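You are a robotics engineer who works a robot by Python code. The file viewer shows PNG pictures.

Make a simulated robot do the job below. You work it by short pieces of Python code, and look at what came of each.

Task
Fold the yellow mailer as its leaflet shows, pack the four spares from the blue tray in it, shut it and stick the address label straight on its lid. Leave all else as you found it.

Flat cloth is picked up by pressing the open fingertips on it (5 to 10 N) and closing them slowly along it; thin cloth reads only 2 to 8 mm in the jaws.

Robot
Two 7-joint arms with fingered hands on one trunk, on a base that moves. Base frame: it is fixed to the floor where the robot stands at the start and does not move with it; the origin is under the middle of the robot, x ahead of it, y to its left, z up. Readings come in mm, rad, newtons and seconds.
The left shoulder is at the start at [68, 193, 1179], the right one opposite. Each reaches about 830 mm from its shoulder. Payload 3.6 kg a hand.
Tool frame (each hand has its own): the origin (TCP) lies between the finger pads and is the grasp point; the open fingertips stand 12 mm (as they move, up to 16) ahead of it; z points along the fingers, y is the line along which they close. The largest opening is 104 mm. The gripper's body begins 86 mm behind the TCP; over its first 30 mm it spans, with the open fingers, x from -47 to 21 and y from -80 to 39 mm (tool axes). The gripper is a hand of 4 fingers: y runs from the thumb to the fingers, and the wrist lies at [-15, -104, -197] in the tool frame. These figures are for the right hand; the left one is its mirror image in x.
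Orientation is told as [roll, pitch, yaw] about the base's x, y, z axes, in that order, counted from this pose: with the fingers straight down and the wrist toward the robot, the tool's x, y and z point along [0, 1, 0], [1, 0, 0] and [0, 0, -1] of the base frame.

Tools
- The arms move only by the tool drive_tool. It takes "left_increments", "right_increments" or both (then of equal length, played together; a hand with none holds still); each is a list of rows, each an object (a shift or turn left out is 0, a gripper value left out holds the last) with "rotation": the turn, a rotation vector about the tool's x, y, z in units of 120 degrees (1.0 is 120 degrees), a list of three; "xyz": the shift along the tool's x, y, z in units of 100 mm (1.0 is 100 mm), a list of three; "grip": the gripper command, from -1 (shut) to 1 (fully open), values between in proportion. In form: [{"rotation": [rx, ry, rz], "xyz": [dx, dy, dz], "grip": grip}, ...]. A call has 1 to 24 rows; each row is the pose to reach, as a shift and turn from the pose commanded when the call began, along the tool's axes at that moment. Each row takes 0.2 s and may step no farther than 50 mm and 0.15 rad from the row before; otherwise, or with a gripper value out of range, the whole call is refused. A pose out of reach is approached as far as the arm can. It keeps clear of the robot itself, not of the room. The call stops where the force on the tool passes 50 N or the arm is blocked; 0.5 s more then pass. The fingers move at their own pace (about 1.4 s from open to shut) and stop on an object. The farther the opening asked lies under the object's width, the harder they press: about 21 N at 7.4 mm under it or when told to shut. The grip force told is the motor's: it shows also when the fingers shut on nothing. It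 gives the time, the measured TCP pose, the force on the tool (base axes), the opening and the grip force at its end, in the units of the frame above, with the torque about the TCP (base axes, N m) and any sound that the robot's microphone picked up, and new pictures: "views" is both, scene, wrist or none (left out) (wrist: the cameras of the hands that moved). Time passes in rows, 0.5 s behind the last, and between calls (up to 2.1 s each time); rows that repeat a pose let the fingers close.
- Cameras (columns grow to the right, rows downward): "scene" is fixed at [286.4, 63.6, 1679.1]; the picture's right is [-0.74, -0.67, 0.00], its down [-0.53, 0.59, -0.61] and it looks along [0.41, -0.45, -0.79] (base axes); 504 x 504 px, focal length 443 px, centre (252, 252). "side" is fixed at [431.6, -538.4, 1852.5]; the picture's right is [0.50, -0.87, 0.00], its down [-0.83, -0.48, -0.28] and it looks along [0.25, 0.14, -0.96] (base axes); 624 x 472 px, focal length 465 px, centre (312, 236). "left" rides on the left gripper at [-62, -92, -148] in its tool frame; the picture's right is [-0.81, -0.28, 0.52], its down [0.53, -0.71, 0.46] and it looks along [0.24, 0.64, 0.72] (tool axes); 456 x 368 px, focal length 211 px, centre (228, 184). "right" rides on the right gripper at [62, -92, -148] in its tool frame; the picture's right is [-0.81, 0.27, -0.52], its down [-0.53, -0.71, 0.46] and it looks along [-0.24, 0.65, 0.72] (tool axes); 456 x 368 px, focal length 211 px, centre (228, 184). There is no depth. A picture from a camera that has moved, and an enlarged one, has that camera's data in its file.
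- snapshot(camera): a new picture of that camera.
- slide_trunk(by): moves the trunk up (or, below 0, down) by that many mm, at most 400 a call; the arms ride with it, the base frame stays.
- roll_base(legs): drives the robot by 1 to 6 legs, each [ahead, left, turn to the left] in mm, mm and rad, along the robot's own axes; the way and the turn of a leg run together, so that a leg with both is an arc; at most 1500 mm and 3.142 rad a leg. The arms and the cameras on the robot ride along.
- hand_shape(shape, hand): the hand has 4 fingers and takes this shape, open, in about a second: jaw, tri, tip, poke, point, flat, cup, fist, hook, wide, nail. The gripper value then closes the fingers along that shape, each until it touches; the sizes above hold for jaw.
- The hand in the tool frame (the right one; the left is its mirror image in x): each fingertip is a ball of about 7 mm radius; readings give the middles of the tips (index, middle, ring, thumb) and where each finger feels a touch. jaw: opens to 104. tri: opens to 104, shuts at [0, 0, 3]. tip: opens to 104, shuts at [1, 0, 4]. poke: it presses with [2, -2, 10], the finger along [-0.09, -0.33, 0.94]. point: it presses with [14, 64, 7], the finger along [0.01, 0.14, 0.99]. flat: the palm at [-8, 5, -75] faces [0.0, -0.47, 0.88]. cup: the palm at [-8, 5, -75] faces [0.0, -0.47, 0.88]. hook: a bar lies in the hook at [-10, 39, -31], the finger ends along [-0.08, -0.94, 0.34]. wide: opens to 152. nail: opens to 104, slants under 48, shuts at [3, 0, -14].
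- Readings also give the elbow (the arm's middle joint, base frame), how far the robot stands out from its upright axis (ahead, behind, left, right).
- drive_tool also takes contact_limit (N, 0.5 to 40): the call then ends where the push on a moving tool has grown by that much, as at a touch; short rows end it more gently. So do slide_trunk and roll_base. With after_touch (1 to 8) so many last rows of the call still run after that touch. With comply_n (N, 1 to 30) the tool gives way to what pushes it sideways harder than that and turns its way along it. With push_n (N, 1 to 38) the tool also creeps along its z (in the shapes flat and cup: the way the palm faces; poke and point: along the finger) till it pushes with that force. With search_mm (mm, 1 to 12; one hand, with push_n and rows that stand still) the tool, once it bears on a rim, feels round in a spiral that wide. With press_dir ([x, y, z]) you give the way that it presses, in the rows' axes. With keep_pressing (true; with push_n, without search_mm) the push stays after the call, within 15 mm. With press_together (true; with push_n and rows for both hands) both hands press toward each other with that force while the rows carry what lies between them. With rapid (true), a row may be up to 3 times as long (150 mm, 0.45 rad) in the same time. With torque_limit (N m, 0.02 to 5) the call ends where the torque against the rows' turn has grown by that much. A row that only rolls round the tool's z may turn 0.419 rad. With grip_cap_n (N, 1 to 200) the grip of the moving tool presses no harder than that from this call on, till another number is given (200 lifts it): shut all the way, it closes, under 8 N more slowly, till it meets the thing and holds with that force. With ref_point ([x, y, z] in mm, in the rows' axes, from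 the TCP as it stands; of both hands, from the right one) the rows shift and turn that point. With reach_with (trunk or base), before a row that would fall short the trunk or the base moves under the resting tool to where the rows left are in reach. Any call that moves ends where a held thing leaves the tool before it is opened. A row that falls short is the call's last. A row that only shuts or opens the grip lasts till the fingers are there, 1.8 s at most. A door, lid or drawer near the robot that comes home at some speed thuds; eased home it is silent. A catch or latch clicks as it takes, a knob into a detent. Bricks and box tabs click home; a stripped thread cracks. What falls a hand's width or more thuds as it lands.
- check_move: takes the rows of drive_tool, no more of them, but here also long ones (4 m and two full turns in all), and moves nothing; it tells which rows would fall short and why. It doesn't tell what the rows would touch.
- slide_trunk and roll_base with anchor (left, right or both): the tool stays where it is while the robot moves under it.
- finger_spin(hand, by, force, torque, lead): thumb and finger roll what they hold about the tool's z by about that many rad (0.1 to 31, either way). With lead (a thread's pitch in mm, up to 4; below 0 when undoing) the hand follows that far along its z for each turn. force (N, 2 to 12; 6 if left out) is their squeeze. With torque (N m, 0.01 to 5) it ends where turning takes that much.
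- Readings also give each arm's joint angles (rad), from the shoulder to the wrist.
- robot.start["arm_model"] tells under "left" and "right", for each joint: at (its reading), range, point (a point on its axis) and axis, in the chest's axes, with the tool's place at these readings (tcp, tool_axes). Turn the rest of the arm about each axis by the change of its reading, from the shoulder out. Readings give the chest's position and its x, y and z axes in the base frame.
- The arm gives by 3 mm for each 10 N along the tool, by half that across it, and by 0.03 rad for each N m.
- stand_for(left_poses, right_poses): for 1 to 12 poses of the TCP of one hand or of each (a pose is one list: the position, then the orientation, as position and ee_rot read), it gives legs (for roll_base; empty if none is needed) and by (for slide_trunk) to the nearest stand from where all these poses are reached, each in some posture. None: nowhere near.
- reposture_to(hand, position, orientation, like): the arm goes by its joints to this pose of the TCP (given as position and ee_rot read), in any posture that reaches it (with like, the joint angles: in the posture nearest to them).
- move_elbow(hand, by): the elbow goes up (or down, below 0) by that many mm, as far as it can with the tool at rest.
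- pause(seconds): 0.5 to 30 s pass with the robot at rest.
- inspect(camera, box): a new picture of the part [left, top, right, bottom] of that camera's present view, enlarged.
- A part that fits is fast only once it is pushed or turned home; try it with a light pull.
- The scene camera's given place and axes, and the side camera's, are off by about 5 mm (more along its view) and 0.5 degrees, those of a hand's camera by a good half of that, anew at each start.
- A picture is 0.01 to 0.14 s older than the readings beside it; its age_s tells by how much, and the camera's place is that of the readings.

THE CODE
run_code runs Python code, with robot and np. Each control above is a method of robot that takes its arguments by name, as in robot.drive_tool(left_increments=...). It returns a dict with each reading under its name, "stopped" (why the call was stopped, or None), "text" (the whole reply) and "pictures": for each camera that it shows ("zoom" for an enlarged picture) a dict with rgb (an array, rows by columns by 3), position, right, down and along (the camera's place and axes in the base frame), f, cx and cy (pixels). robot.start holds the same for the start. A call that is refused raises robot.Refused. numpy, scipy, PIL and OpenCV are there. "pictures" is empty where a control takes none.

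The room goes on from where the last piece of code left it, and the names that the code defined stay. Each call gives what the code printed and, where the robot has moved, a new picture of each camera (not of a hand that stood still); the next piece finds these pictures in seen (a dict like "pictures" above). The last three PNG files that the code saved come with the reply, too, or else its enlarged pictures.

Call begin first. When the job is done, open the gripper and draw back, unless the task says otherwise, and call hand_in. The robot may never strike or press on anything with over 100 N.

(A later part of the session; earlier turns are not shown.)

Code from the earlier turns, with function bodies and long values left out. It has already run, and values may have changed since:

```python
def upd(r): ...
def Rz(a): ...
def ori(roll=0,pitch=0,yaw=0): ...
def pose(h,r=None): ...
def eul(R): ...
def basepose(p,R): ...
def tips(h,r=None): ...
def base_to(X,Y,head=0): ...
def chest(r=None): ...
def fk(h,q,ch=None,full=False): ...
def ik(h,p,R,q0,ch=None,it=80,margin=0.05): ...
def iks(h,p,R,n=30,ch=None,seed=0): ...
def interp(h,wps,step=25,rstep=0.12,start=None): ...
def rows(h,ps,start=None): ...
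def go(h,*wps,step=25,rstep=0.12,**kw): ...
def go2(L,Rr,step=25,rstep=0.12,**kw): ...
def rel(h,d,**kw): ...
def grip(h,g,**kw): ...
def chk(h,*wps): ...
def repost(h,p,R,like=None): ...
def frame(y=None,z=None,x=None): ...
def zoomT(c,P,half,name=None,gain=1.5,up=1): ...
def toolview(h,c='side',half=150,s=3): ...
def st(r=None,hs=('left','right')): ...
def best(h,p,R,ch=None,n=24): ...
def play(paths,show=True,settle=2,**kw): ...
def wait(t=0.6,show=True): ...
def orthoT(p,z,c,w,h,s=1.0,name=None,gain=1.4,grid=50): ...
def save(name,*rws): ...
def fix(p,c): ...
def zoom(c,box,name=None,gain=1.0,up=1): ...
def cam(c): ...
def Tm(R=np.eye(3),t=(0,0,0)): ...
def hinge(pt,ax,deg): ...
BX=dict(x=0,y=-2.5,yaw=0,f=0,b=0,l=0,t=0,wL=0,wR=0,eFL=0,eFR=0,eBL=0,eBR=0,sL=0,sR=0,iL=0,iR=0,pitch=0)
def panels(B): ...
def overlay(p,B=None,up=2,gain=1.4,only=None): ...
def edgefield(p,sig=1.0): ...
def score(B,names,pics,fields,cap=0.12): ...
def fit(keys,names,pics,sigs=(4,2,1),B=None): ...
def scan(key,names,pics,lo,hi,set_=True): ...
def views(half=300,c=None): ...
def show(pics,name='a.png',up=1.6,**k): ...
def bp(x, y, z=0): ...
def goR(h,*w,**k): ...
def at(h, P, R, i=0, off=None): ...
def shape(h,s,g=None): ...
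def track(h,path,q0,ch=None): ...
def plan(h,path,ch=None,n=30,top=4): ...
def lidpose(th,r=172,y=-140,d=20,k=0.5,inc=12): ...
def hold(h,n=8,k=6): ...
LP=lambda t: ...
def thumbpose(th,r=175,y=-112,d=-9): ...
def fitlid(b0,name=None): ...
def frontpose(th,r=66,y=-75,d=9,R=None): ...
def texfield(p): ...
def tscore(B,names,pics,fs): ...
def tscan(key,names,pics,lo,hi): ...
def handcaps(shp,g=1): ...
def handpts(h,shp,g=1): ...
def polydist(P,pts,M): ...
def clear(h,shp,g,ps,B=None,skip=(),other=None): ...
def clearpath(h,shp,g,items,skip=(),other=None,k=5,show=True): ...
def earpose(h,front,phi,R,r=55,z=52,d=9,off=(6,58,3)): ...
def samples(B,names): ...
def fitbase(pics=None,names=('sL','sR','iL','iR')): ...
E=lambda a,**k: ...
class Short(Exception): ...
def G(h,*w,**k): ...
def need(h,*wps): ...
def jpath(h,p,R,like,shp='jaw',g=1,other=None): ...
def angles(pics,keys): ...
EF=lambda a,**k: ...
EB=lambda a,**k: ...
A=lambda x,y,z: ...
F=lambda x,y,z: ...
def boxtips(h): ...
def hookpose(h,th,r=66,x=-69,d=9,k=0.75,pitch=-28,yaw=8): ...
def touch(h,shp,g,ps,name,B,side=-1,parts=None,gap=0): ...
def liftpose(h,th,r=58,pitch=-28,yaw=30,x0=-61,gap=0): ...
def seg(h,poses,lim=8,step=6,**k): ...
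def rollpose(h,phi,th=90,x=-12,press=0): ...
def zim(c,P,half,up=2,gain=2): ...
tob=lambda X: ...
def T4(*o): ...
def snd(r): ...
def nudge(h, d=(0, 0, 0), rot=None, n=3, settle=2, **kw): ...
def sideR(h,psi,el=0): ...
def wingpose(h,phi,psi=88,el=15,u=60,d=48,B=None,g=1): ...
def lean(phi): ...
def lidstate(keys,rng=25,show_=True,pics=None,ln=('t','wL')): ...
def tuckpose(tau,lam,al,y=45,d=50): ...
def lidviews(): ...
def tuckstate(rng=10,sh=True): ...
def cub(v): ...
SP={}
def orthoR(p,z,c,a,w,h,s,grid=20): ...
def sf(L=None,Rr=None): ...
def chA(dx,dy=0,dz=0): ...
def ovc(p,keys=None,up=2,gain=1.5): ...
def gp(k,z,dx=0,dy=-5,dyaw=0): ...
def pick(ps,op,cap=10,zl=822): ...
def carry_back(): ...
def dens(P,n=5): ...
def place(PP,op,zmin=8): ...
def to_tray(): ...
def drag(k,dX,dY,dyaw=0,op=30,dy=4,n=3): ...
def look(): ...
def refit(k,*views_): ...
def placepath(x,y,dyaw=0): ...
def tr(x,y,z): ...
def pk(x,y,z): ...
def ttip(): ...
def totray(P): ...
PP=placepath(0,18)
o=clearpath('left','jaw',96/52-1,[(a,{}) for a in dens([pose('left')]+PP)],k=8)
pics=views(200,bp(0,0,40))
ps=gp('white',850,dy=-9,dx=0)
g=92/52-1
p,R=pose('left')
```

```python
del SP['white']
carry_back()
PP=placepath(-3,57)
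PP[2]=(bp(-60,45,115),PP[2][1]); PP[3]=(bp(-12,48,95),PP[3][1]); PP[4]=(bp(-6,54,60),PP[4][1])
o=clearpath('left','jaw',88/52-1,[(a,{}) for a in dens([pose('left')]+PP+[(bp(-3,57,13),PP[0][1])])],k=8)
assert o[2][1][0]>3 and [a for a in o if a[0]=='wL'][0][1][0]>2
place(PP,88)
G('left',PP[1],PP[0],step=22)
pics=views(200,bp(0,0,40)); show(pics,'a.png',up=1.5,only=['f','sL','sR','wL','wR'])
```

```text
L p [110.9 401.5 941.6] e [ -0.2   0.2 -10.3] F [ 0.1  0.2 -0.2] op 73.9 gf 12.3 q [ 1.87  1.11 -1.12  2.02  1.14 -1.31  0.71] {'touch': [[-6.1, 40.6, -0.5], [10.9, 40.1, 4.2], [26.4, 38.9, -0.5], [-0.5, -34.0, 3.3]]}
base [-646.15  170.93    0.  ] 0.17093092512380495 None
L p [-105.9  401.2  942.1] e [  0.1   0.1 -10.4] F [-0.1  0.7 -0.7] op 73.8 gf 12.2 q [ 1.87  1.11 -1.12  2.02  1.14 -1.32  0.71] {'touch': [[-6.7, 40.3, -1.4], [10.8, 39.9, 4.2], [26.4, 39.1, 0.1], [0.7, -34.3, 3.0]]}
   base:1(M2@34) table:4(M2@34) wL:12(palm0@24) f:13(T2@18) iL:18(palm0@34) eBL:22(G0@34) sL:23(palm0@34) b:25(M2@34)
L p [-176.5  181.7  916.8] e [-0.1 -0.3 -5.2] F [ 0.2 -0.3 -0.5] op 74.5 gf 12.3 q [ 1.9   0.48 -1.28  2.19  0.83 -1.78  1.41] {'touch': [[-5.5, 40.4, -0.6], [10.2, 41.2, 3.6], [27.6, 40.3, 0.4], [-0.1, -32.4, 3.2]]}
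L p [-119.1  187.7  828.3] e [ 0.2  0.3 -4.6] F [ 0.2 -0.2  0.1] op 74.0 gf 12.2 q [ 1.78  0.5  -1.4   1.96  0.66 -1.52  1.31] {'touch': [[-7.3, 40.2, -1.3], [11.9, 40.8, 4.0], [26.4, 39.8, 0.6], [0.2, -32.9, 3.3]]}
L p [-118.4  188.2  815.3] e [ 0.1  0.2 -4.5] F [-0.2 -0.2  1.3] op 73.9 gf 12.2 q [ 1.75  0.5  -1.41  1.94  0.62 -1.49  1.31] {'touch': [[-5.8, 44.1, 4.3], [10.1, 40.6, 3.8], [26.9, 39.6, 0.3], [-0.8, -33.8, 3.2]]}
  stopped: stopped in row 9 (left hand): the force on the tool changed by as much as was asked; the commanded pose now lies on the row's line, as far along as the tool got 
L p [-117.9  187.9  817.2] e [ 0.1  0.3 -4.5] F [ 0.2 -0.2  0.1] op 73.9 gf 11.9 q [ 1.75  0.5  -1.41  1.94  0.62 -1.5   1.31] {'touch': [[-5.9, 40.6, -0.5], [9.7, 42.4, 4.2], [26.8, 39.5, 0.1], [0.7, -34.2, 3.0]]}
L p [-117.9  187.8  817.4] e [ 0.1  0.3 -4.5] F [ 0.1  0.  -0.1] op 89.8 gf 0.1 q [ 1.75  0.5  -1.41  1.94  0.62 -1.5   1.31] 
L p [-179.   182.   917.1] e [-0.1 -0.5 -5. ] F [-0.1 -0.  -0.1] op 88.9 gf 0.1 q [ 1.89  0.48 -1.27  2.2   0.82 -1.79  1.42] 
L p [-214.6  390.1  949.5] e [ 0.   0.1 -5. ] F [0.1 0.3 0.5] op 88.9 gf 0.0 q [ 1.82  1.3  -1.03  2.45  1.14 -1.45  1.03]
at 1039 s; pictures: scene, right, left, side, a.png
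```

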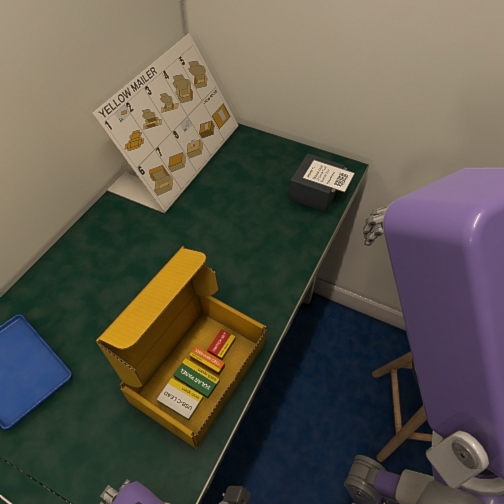

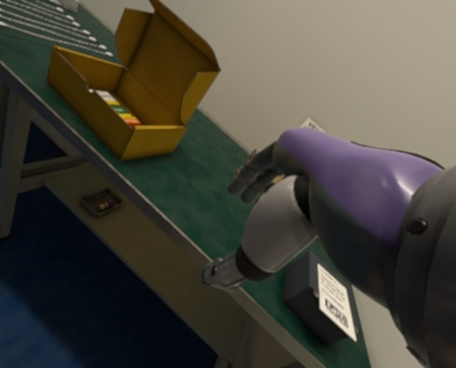

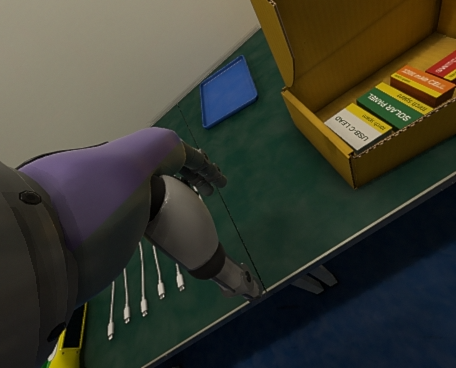

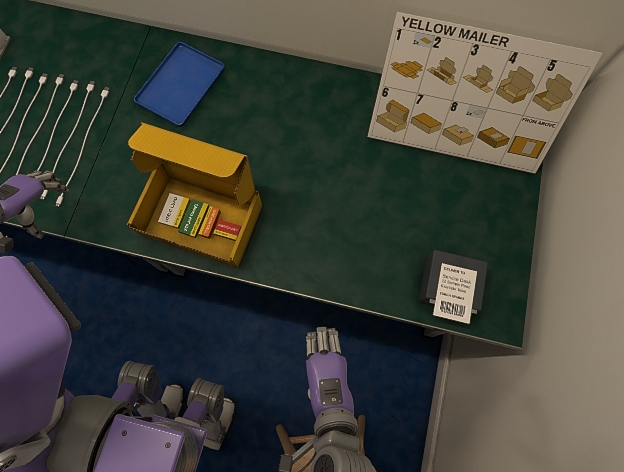

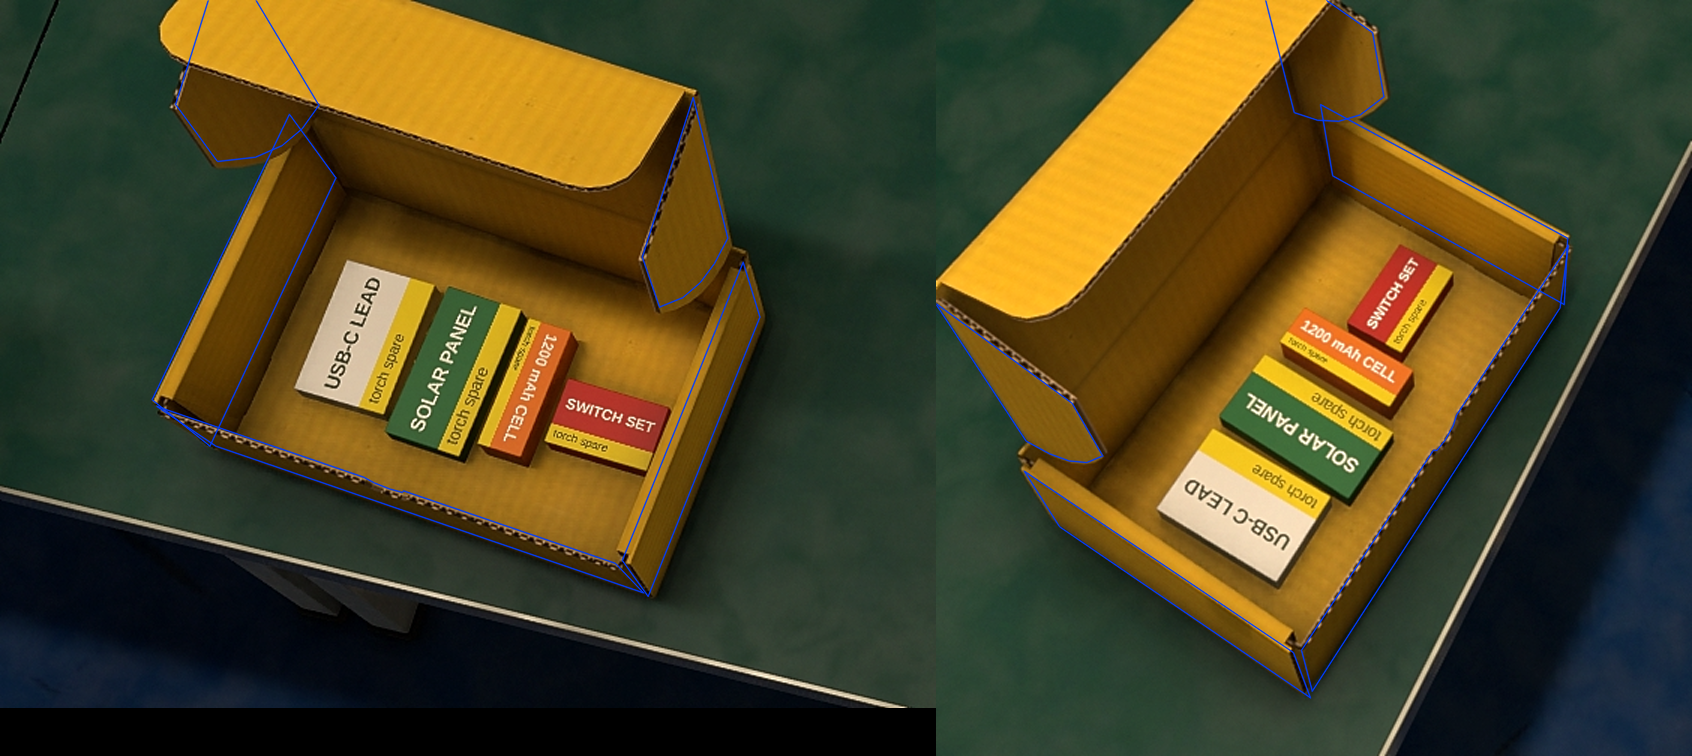

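```python
r=upd(robot.slide_trunk(by=110)); st(r)
def lidB(L,tau,b=89): return {**BX,'b':b,'l':L+90-b,'t':tau}
def lidpt(B,u,w,y): return (panels(B)['l'][1]@np.array([158+u,y,w,1]))[:3]
def closeA(L,uf,pitch,op,gap=0,y=10,b=89,tau=71):
    B=lidB(L,tau,b); R=Rz(BX['yaw'])@ori(0,pitch,0)
    p=at('left',lidpt(B,uf,-9-gap,y),R,off=[0,op/2+7.5,3.5])[0]
    return (p,R,op/52-1),B
def closeB(L,uf,tau,dt=44,y=10,b=89):
    B=lidB(L,tau,b); F=lidpt(B,uf,-9,y); T=(panels(B)['t'][1]@np.array([312+dt,y,-9,1]))[:3]
    d=Rz(-BX['yaw'])@(F-T); pitch=-np.degrees(np.arctan2(d[2],d[0])); op=np.linalg.norm(d)-15
    R=Rz(BX['yaw'])@ori(0,pitch,0)
    return (at('left',F,R,off=[0,op/2+7.5,3.5])[0],R,op/52-1),B
CA=[closeA(-3,135,-12,100,gap=8,b=85),closeA(0,135,-12,100,b=86)]+[closeA(L,137,p,100) for L,p in ((8,-10),(16,-8),(24,-6),(32,-4),(42,-2))]
CB=[closeA(42,138,-2,70),closeB(42,138,71),closeB(45,134,80),closeB(48,130,90),closeB(51,126,99),closeB(54,124,106)]
CC=[closeB(L,124,106) for L in (58,62,65,68)]
RHo=Rz(BX['yaw'])@ori(0,-40,90); gH=-0.3; opH=52*(gH+1)
def holdpose(z): return at('right',bp(-15,-123.5,z),RHo,off=[-11,opH/2+7.5,3.5])
HW=holdpose(87.5)
for ps,B in CA+CB+CC:
    print(round(B['l']+B['b']-90),B['t'],ps[0].round(),round(eul(ps[1])[1]),round((ps[2]+1)*52),end=''); clearpath('left','jaw',ps[2],[(ps[:2],B)],other=('right','jaw',gH,HW),k=4)
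clearpath('right','jaw',gH,[(HW,lidB(L,100)) for L in range(0,91,10)],k=6)
res=plan('left',[a[0][:2] for a in CA+CB+CC]); res=plan('right',[holdpose(140),HW])
```

```text
L p [-213.7  388.3 1059.4] e [-0.1 -0.1 -5. ] F [ 0.2 -0.1  0.7] op 88.9 gf 0.0 q [ 1.33  1.13 -0.63  2.38  1.07 -1.61  0.91] 
R p [-367.3 -214.7 1087.5] e [  0.1 -20.1  19.8] F [0.7 0.  0.7] op 68.5 gf 0.1 q [ 1.94  2.43 -1.45  2.39  2.17 -0.7  -0.62] 
-3 71 [ -66.  136. 1005.] -12 100   l:-7(I1@0) t:-7(I1@0) wL:64(G1@0) wR:105(I1@0)
0 71 [ -83.  138. 1006.] -12 100   l:-10(G1@0) t:-9(I1@0) wL:64(G1@0) wR:105(I1@0)
8 71 [-106.  140. 1010.] -10 100   l:-8(I1@0) t:-8(I1@0) wL:64(G1@0) wR:105(I1@0)
16 71 [-125.  142. 1009.] -8 100   l:-6(I1@0) t:-6(I1@0) wL:65(G1@0) wR:105(I1@0)
24 71 [-144.  143. 1006.] -6 100   l:-3(I1@0) t:-3(I1@0) wL:65(G1@0) wR:106(I1@0)
32 71 [-161.  145. 1000.] -4 100   l:-1(I2@0) t:-0(I1@0) wL:65(G1@0) wR:106(I1@0)
42 71 [-181.  146.  989.] -2 100   l:-1(I2@0) t:3(I1@0) wL:66(G1@0) f:102(T2@0)
42 71 [-167.  145.  990.] -2 70   l:-2(M2@0) t:5(I1@0) wL:66(G1@0) f:98(T2@0)
42 71 [-155.  144.  990.] -3 46   l:-2(M2@0) t:0(T2@0) wL:66(G1@0) f:99(T2@0)
45 80 [-158.  144.  979.] -9 48   l:-2(M2@0) t:0(T2@0) wL:66(G1@0) f:84(T2@0)
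48 90 [-160.  144.  968.] -16 47   l:-2(M2@0) t:-0(T2@0) wL:66(G1@0) f:70(T2@0)
51 99 [-161.  145.  958.] -22 47   l:-2(M2@0) t:-0(T2@0) f:57(T2@0) wL:66(G1@0)
54 106 [-162.  145.  949.] -28 45   l:-3(M2@0) t:-0(T2@0) f:47(T2@0) wL:66(G2@0)
58 106 [-166.  145.  940.] -32 45   l:-3(M2@0) t:-0(T2@0) f:36(T2@0) wL:66(G1@0)
62 106 [-170.  145.  931.] -36 45   l:-3(M2@0) t:-0(T2@0) f:25(T2@0) wL:66(G1@0)
65 106 [-173.  146.  924.] -39 45   l:-3(M2@0) t:-0(T2@0) f:17(T2@0) wL:66(G1@0)
68 106 [-175.  146.  917.] -42 45   l:-3(M2@0) t:-0(T2@0) f:9(T2@0) wL:66(G1@0)
   sR:-2(M2@0) iR:1(M2@0) wR:4(M2@4) eFR:5(I2@0) l:6(M2@8) eBR:19(G2@0)
   0.2 17 [ 1.97  0.34 -1.65  1.74  0.68 -1.33  1.47] [ 1.72  0.29 -2.11  2.09 -0.26 -1.8   2.  ] [-284.  442. 1201.]
   0.19 17 [ 2.01  0.34 -1.69  1.74  0.7  -1.31  1.5 ] [ 1.75  0.27 -2.14  2.09 -0.24 -1.81  2.04] [-283.  441. 1210.]
   0.06 17 [ 1.01 -0.32 -0.37  1.74 -0.33 -1.58  0.23] [ 0.33  0.01 -0.7   2.09 -0.86 -0.86  0.72] [-401.  257.  982.]
   0.05 17 [ 2.47  0.14 -2.27  1.74  0.94 -0.91  1.9 ] [ 2.11 -0.08 -2.52  2.09  0.18 -1.83  2.59] [-302.  385. 1337.]
   0.75 2 [ 1.15  0.95 -0.89  1.32 -0.61  1.21  1.47] [ 1.1   0.87 -0.91  1.17 -0.62  1.25  1.35] [-442. -261. 1072.]
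   0.61 2 [ 1.8   1.01 -1.95  1.32  0.05  1.1   1.06] [ 1.67  0.92 -1.94  1.17  0.09  1.15  0.95] [-404. -270. 1163.]
   0.61 2 [ 0.95  0.79 -0.46  1.32  2.22 -1.37 -1.5 ] [ 0.93  0.72 -0.48  1.17  2.19 -1.4  -1.64] [-451. -233. 1025.]
   0.6 2 [ 0.94  0.79 -0.45  1.32 -0.93  1.37  1.64] [ 0.93  0.72 -0.47  1.17 -0.96  1.4   1.5 ] [-451. -232. 1024.]
at 1041 s; pictures: scene, right, left, side
```

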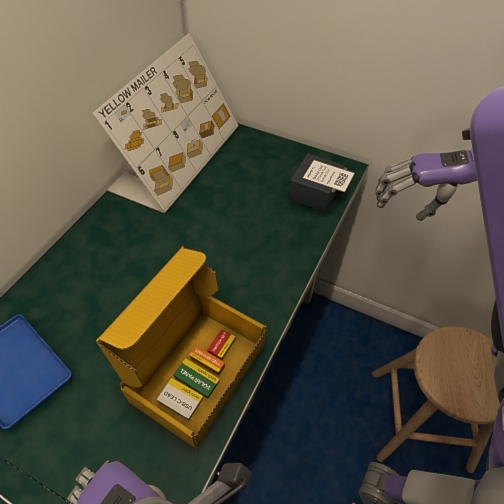

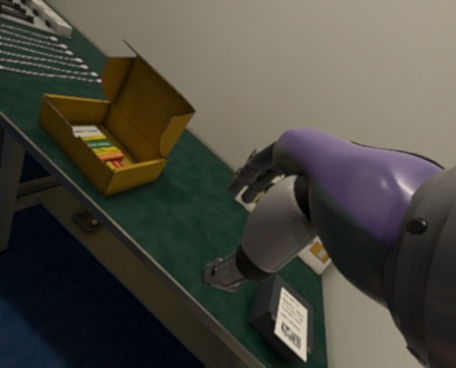

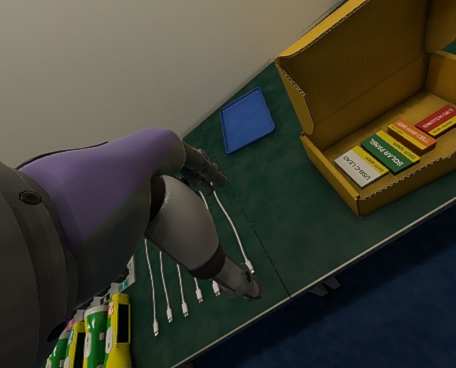

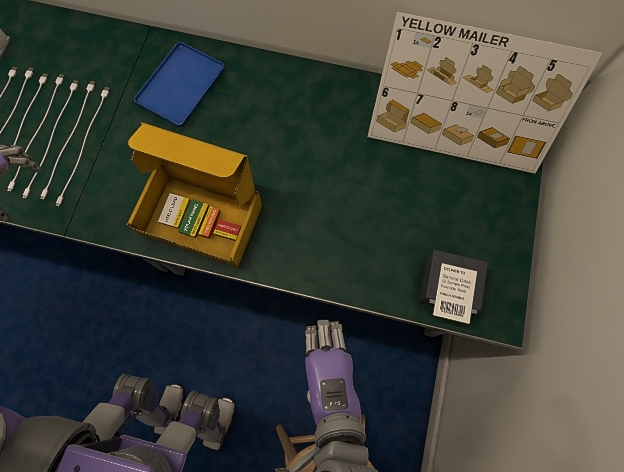

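```python
def mkpath(y):
    CA=[closeA(-3,135,-12,100,gap=15,b=85,y=y),closeA(0,135,-12,100,gap=9,b=86,y=y)]+[closeA(L,137,p,100,gap=g,y=y) for L,p,g in ((8,-10,7),(16,-8,5),(24,-6,2),(32,-4,0),(42,-2,0))]
    CB=[closeA(42,138,-2,70,y=y),closeB(42,138,71,y=y),closeB(45,134,80,y=y),closeB(48,130,90,y=y),closeB(51,126,99,y=y),closeB(54,124,106,y=y)]
    CC=[closeB(L,124,106,y=y) for L in (58,62,65,68)]
    return CA,CB,CC
for dx,dy,y in ((-50,-15,45),(-90,-15,45)):
    print(dx,dy,y); CA,CB,CC=mkpath(y)
    res=plan('left',[a[0][:2] for a in CA+CB+CC],ch=chA(dx,dy),top=2); res=plan('right',[holdpose(140),HW],ch=chA(dx,dy),top=3)
```

```text
-50 -15 45
   0.42 17 [ 1.89  0.42 -1.53  1.57  0.68 -1.2   1.22] [ 1.55  0.55 -1.85  2.05 -0.41 -1.5   1.81] [-342.  449. 1179.]
   0.42 17 [ 2.04  0.41 -1.74  1.57  0.77 -1.1   1.35] [ 1.72  0.49 -2.05  2.05 -0.32 -1.56  1.97] [-339.  447. 1218.]
   0.64 2 [ 1.78  0.83 -1.93  1.06  0.08  1.19  1.1 ] [ 1.66  0.73 -1.91  0.88  0.11  1.26  1.01] [-414. -247. 1152.]
   0.62 2 [ 1.23  0.74 -0.79  1.06 -0.78  1.34  1.53] [ 1.2   0.66 -0.8   0.88 -0.79  1.39  1.38] [-448. -231. 1055.]
   0.57 2 [ 1.17  0.69 -0.63  1.06 -0.9   1.39  1.57] [ 1.16  0.61 -0.65  0.88 -0.92  1.44  1.42] [-450. -221. 1042.]
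-90 -15 45
   0.56 17 [ 1.84  0.34 -1.44  1.36  0.68 -1.13  1.07] [ 1.47  0.55 -1.69  1.92 -0.41 -1.34  1.73] [-376.  426. 1167.]
   0.53 17 [ 2.06  0.33 -1.78  1.36  0.85 -0.98  1.26] [ 1.75  0.48 -2.03  1.92 -0.28 -1.43  1.99] [-373.  424. 1223.]
   0.3 2 [ 1.75  0.65 -1.91  0.72  0.1   1.35  1.14] [ 1.59  0.46 -1.89  0.33  0.13  1.53  1.07] [-423. -203. 1136.]
   0.29 2 [ 1.35  0.57 -0.72  0.72 -0.9   1.49  1.47] [ 1.42  0.42 -0.75  0.32 -0.94  1.6   1.23] [-445. -187. 1064.]
   0.29 2 [ 1.35  0.56 -0.69  0.72 -0.93  1.5   1.47] [ 1.42  0.41 -0.72  0.32 -0.97  1.61  1.23] [-445. -185. 1063.]
at 1041 s; pictures: none, as the robot has not moved
```

```python
r=base_to(-692,160)
r=repost('right',(-260,-180,1040),ori(0,-35,70),like=[0.8,0.9,-0.3,1.5,2.1,-1.4,-1.3])
pics=views(220,bp(10,0,80))
fit(['x','y','yaw'],['f','base','sL','sR'],pics,sigs=(2,1))
RHo=Rz(BX['yaw'])@ori(0,-40,90)
w=[(holdpose(130)[0]+[-10,-40,0],RHo,gH),(holdpose(105)[0],RHo,gH)]
print(chk('right',*w,holdpose(85)))
G('right',*w,step=18,settle=2)
print(boxtips('right'))
c=bp(-15,-122,80)
save('a.png',[zim('side',c,70,up=1.4),zim('scene',c,70,up=1.4)])
```

```text
base [-693.79  160.74    0.  ] -0.0009564134154421758 None
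R p [-261.  -179.8 1040.3] e [  0.1 -35.2  69.8] F [-0.4  0.2 -0.4] op 68.6 gf 0.0 q [ 0.5   1.23  0.08  1.54  2.44 -1.34 -1.35] 
{'x': -120.4, 'y': 130.7, 'yaw': -4.6} 0.368
every row is in reach
right fingertips at the last pose, as now bent (base frame): [[595.0, -251.0, 896.0], [612.0, -249.0, 896.0], [628.0, -247.0, 899.0], [614.0, -313.0, 843.0]]
R p [-156.1  -13.7  889.6] e [ -0.2 -39.9  85.8] F [ 0.2  0.  -0.3] op 36.3 gf 0.0 q [ 1.12  0.57 -0.44  0.92  2.05 -1.52 -1.64] 
[[ -30.8 -125.3   99.2]
 [ -13.  -124.5  100.3]
 [   2.9 -127.1  102.9]
 [ -23.6 -165.1   67.5]]
at 1049 s; pictures: scene, right, left, side, a.png
```

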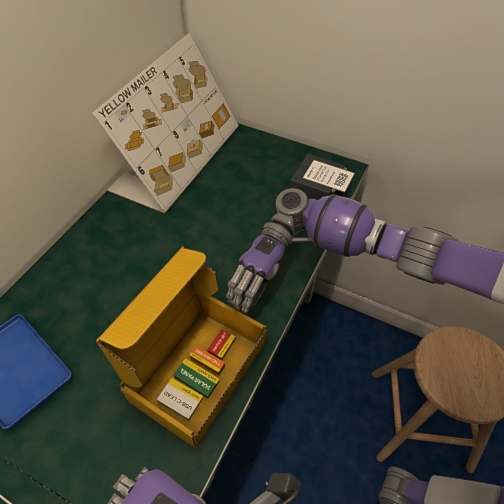

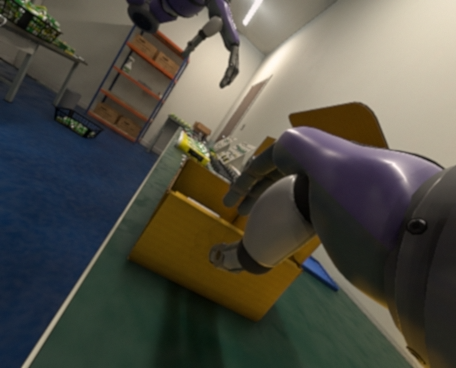

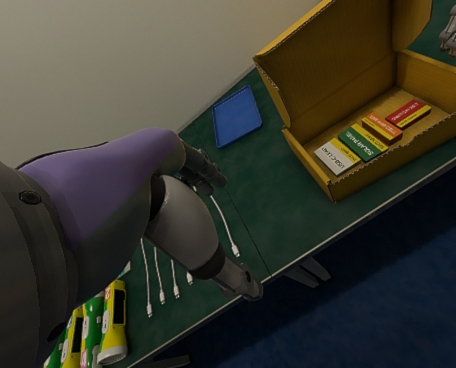

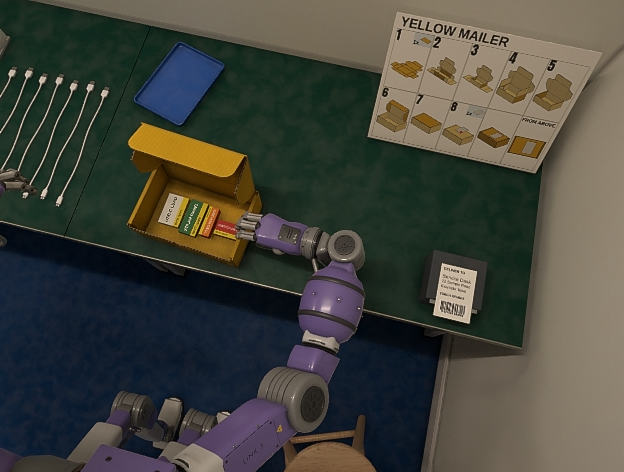

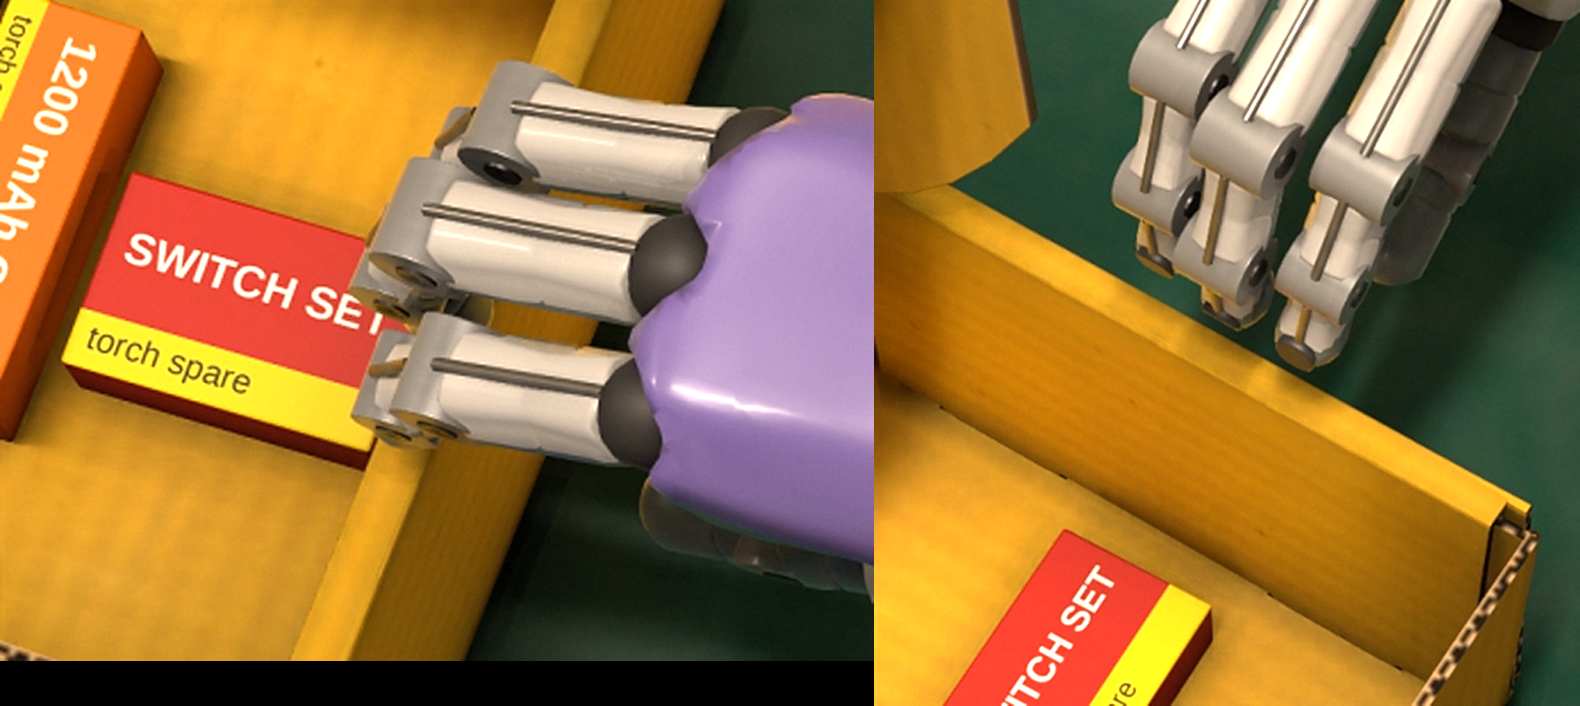

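```python
r=nudge('right',(0,1.5,-6),n=2,settle=1)
r=nudge('right',(0,0,-12),n=8,settle=0,contact_limit=3); print(boxtips('right'))
r=hold('right',14,8); print(boxtips('right'))
CA,CB,CC=mkpath(45)
a0=CA[0][0]
w=[(np.array([-170,300,1120.]),a0[1],a0[2]),(a0[0]+[8,0,85],a0[1],a0[2]),(a0[0]+[8,0,25],a0[1],a0[2]),a0]
clearpath('left','jaw',a0[2],[(a,{}) for a in dens([pose('left')]+w)],k=4)
print(chk('left',*w,*[a[0] for a in CA+CB+CC][1::2]))
G('left',*w[:2],step=22); G('left',*w[2:],step=10,contact_limit=3,settle=1)
pics=views(220,bp(10,0,100)); show(pics,'a.png',up=1.5,only=['t','l','wR','wL','f','sR'])
```

```text
R p [-156.   -12.5  887.7] e [ -0.2 -39.9  85.8] F [-0.2  0.5 -0.7] op 36.3 gf 0.1 q [ 1.11  0.56 -0.45  0.91  2.05 -1.52 -1.65] 
R p [-157.9  -12.6  875.7] e [ -0.1 -39.8  85.6] F [ 0.5 -0.5  0.4] op 36.5 gf 0.0 q [ 1.12  0.55 -0.45  0.86  2.04 -1.53 -1.69] {'touch': [None, [-11.5, 23.6, 11.1], None, None]}
[[ -32.6 -124.3   85.3]
 [ -14.8 -123.6   86.4]
 [   1.1 -126.3   89. ]
 [ -25.5 -164.2   53.6]]
R p [-157.5  -13.   874.3] e [ -0.9 -41.   86.2] F [-1.6 -1.8 12. ] op 37.1 gf 0.0 q [ 1.12  0.53 -0.44  0.82  2.05 -1.55 -1.73] {'touch': [[7.8, 24.6, 11.4], [-9.7, 26.5, 11.5], None, None]}
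  stopped: None {'right_still pressing with': 14}
[[ -32.3 -124.9   84.3]
 [ -14.7 -124.2   85.9]
 [   1.4 -126.9   88.3]
 [ -24.8 -164.1   51.9]]
   t:-5(I1@19) l:-5(I1@19) wL:30(G1@19) iL:122(T2@19)
every row is in reach
left fingertips at the last pose, as now bent (base frame): [[589.0, -99.0, 952.0], [585.0, -82.0, 952.0], [581.0, -67.0, 956.0], [508.0, -110.0, 889.0]]
L p [ -44.4  170.8 1088.3] e [  0.1 -11.8  -4.8] F [ 0.2 -0.2  0. ] op 100.8 gf 0.1 q [ 1.7   0.28 -0.98  1.51  0.55 -1.5   0.85] 
  stopped: None {'right_still pressing with': 14}
L p [ -56.8  170.4 1006.5] e [ -0.2 -12.2  -4.3] F [1.1 0.3 0.9] op 101.1 gf 0.1 q [ 1.55  0.32 -1.06  1.59  0.42 -1.4   0.94] {'touch': [[-6.8, 42.3, -20.7], None, None, None]}
  stopped: None {'right_still pressing with': 14}
at 1063 s; pictures: scene, right, left, side, a.png
```

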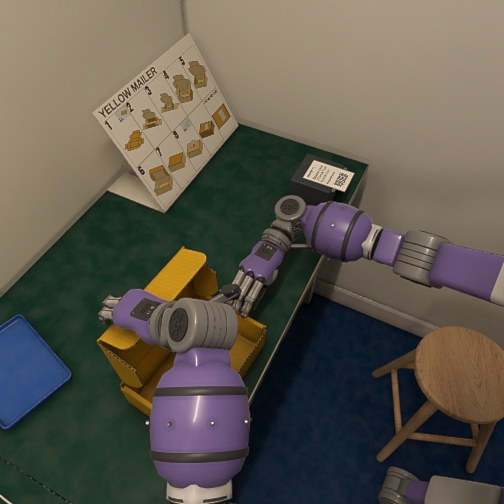

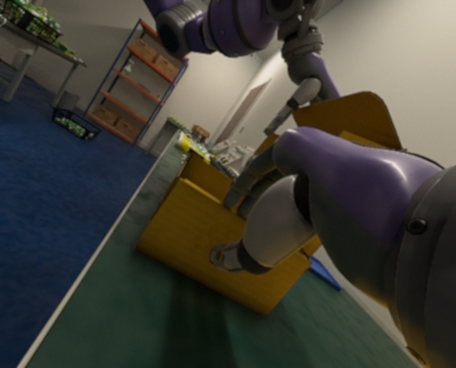

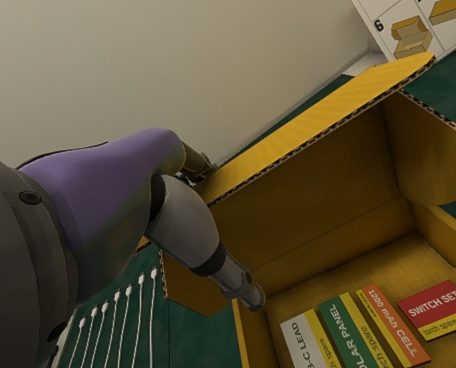

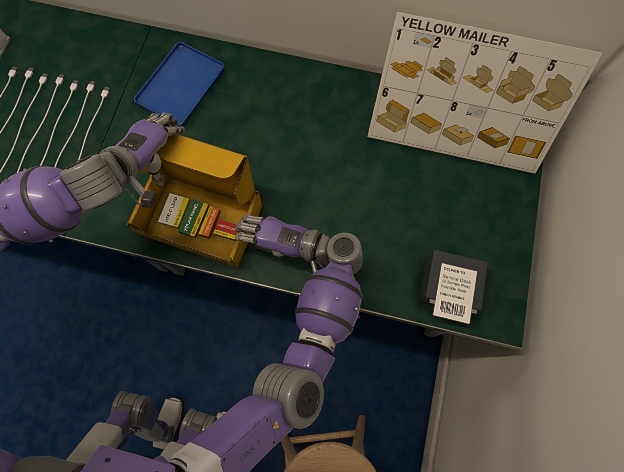

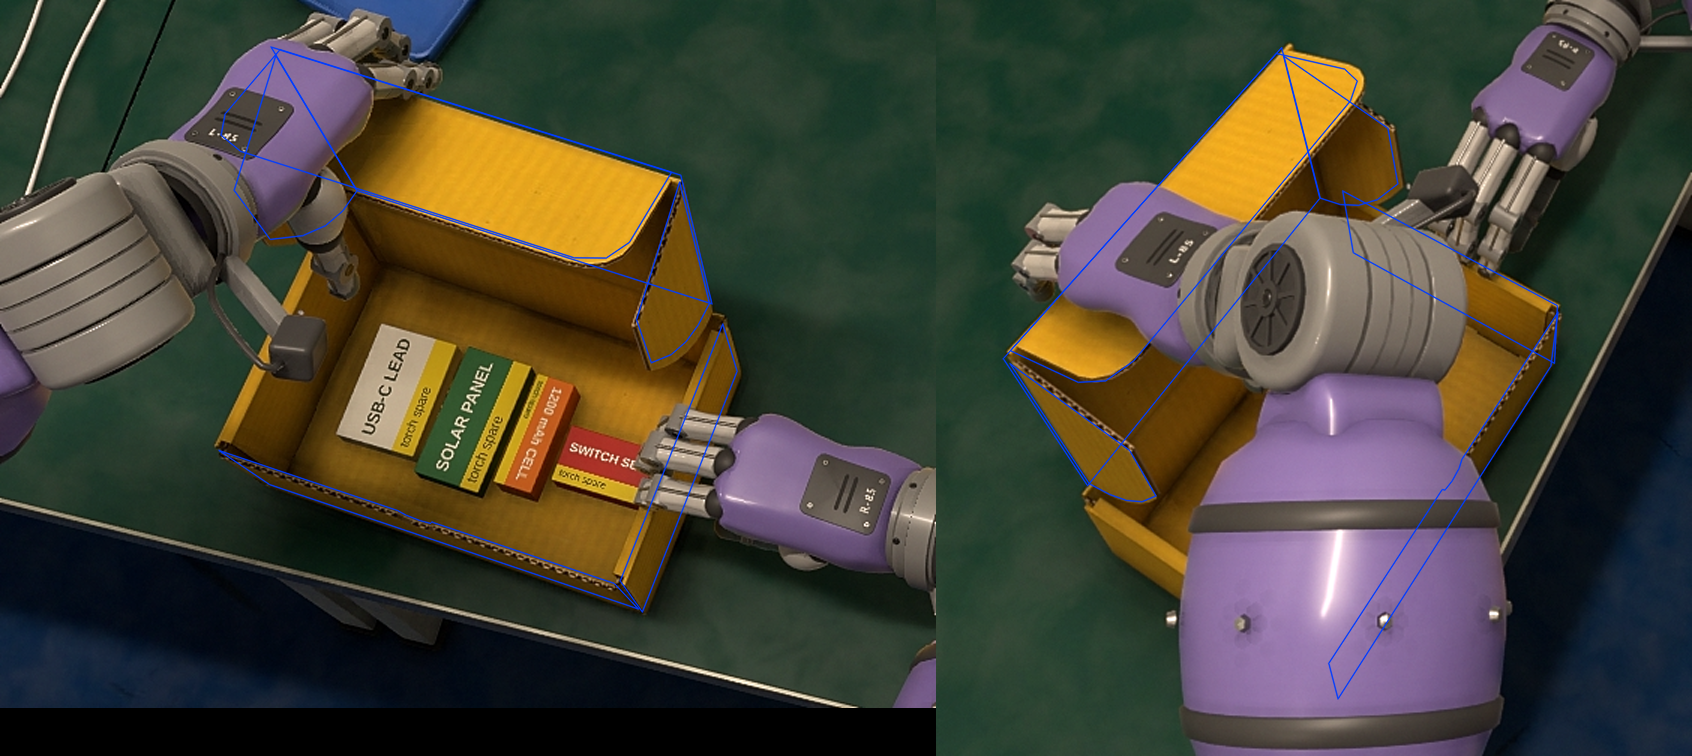

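```python
seg('left',[a[0] for a in CA[1:5]],lim=6,step=5)
seg('left',[a[0] for a in CA[5:]],lim=6,step=4)
BX.update(CA[-1][1])
def lidlook(only=('t','l','wR','wL','f','sR','sL')):
    pics=views(200,bp(-10,0,100))+[cam('left'),cam('right')]
    o=[overlay(p,only=only,up=1.5,gain=1.5) for p in pics]; save('a.png',o[:2],o[2:]); return pics
pics=lidlook()
```

```text
L p [-138.7  176.4 1005.1] e [ 0.  -6.  -4.6] F [ 1.4 -0.2  0.7] op 99.5 gf 0.0 q [ 1.49  0.4  -1.03  1.87  0.51 -1.64  1.02] {'touch': [[-7.0, 44.7, -11.6], [11.0, 50.2, 5.7], None, None]}
  stopped: None {'right_still pressing with': 14}
L p [-178.3  179.9  988.9] e [ 0.1 -2.1 -4.7] F [ 2.4 -0.2  0.6] op 95.6 gf 0.1 q [ 1.45  0.43 -1.05  1.98  0.55 -1.72  1.07] {'touch': [[-6.3, 43.2, 9.0], None, None, None]}
  stopped: None {'right_still pressing with': 14}
at 1070 s; pictures: scene, left, side, a.png
```

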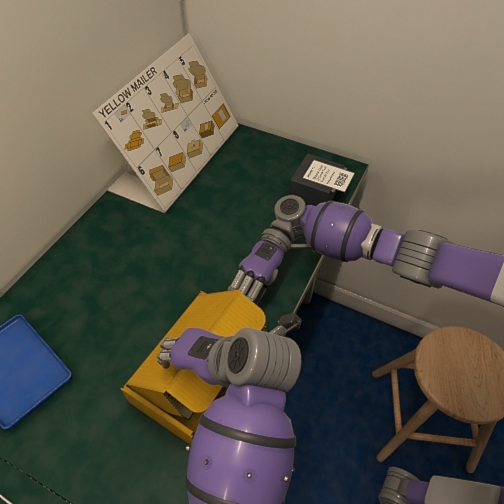

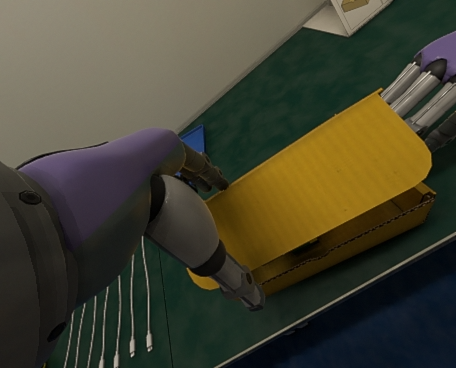

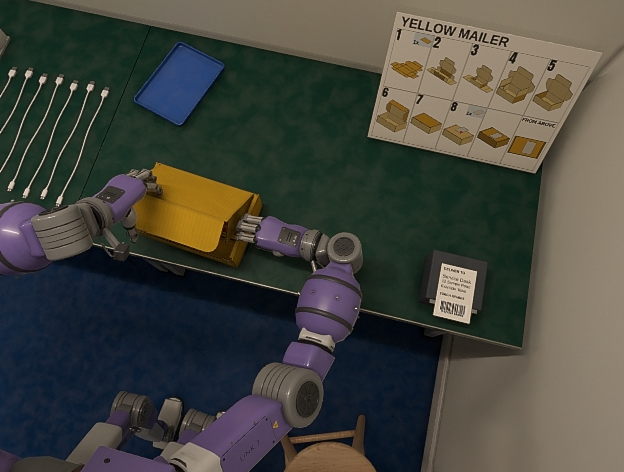

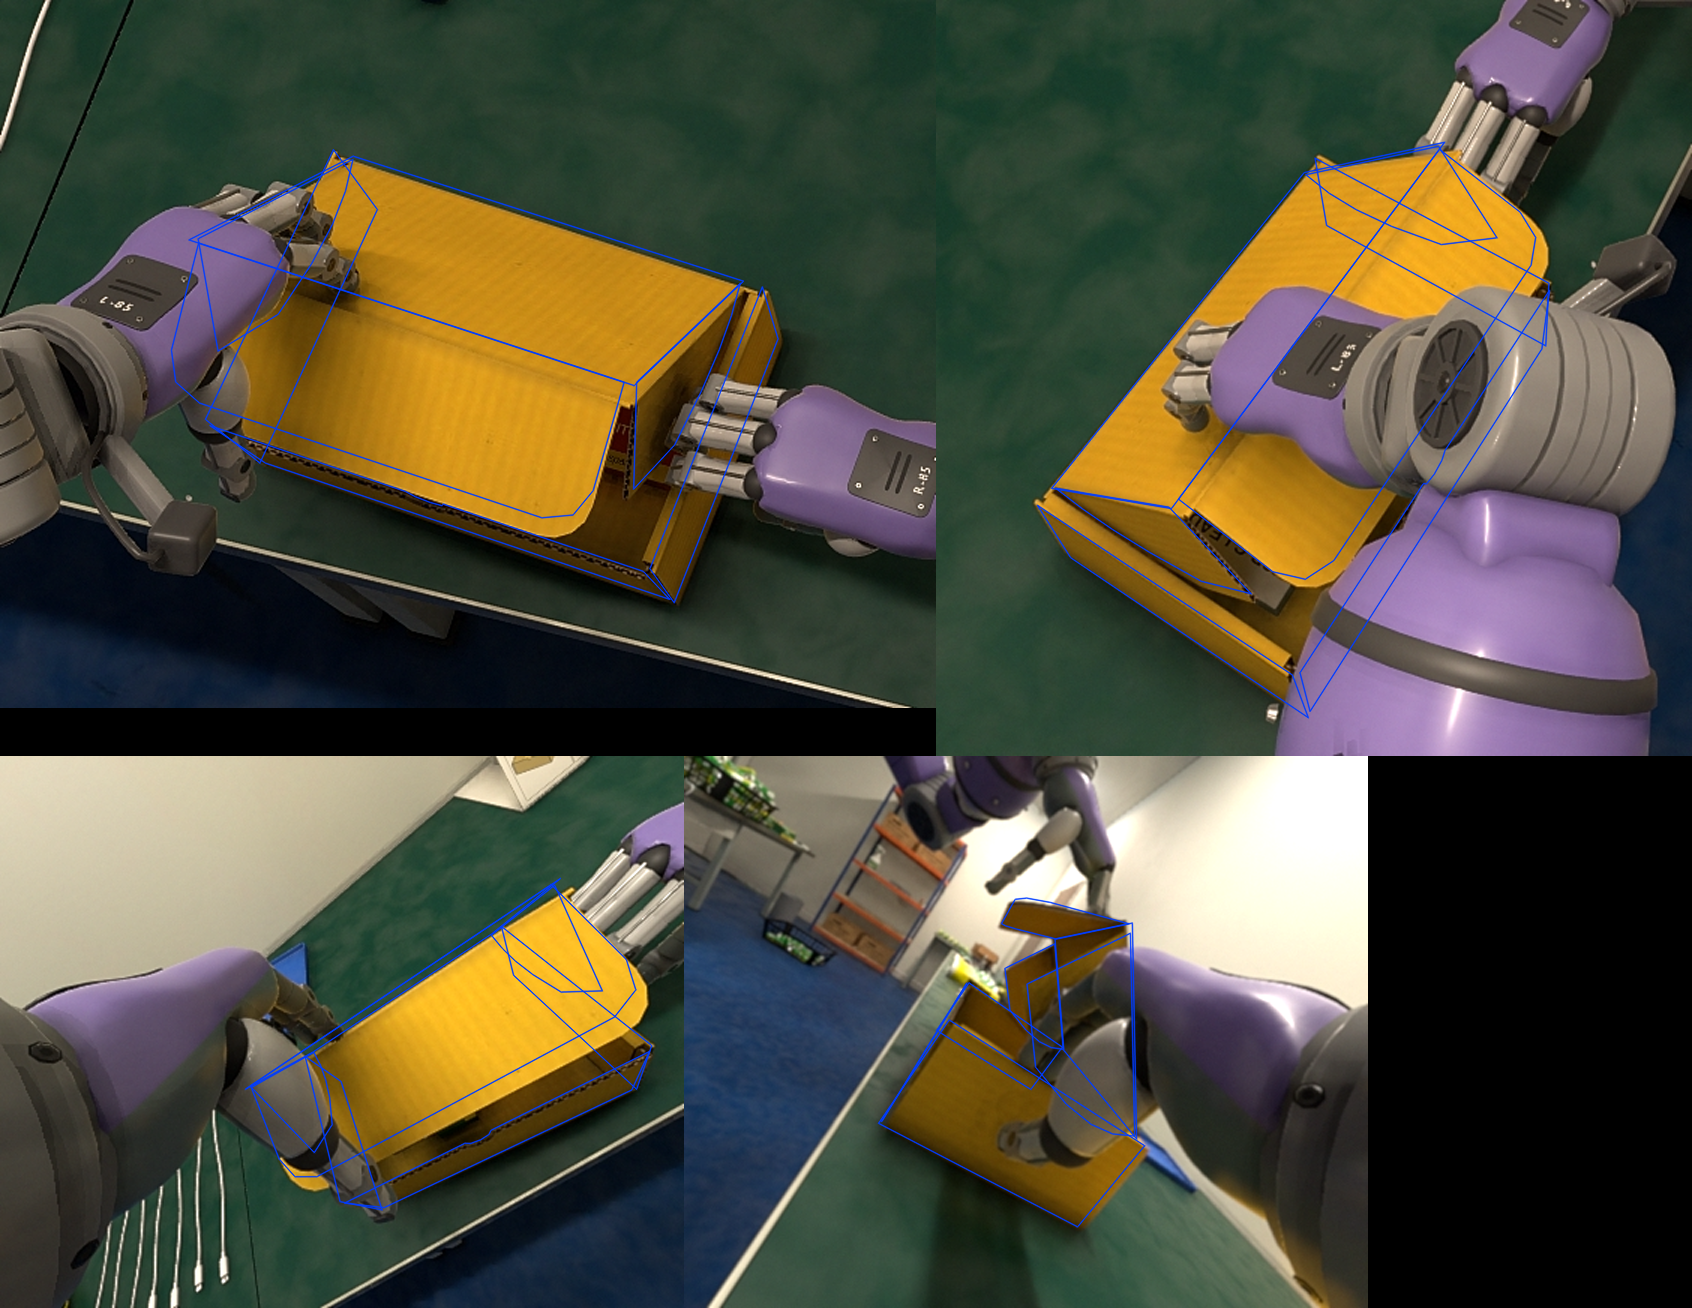

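```python
B=dict(BX); fit(['b','l','t'],['t','l','wR','wL'],pics,sigs=(3,2,1),B=B)
o=[overlay(p,B=B,only=('t','l','wR','wL','f'),up=1.5,gain=1.5) for p in pics]; save('a.png',o[:2],o[2:])
print(boxtips('left'))
```

```text
{'b': 89.4, 'l': 45.7, 't': 65.3} 0.25
[[ -15.    38.4  183. ]
 [  -3.8   55.6  184.8]
 [  -3.4   72.3  188.9]
 [-119.6   44.6  183. ]]
at 1070 s; pictures: a.png
```

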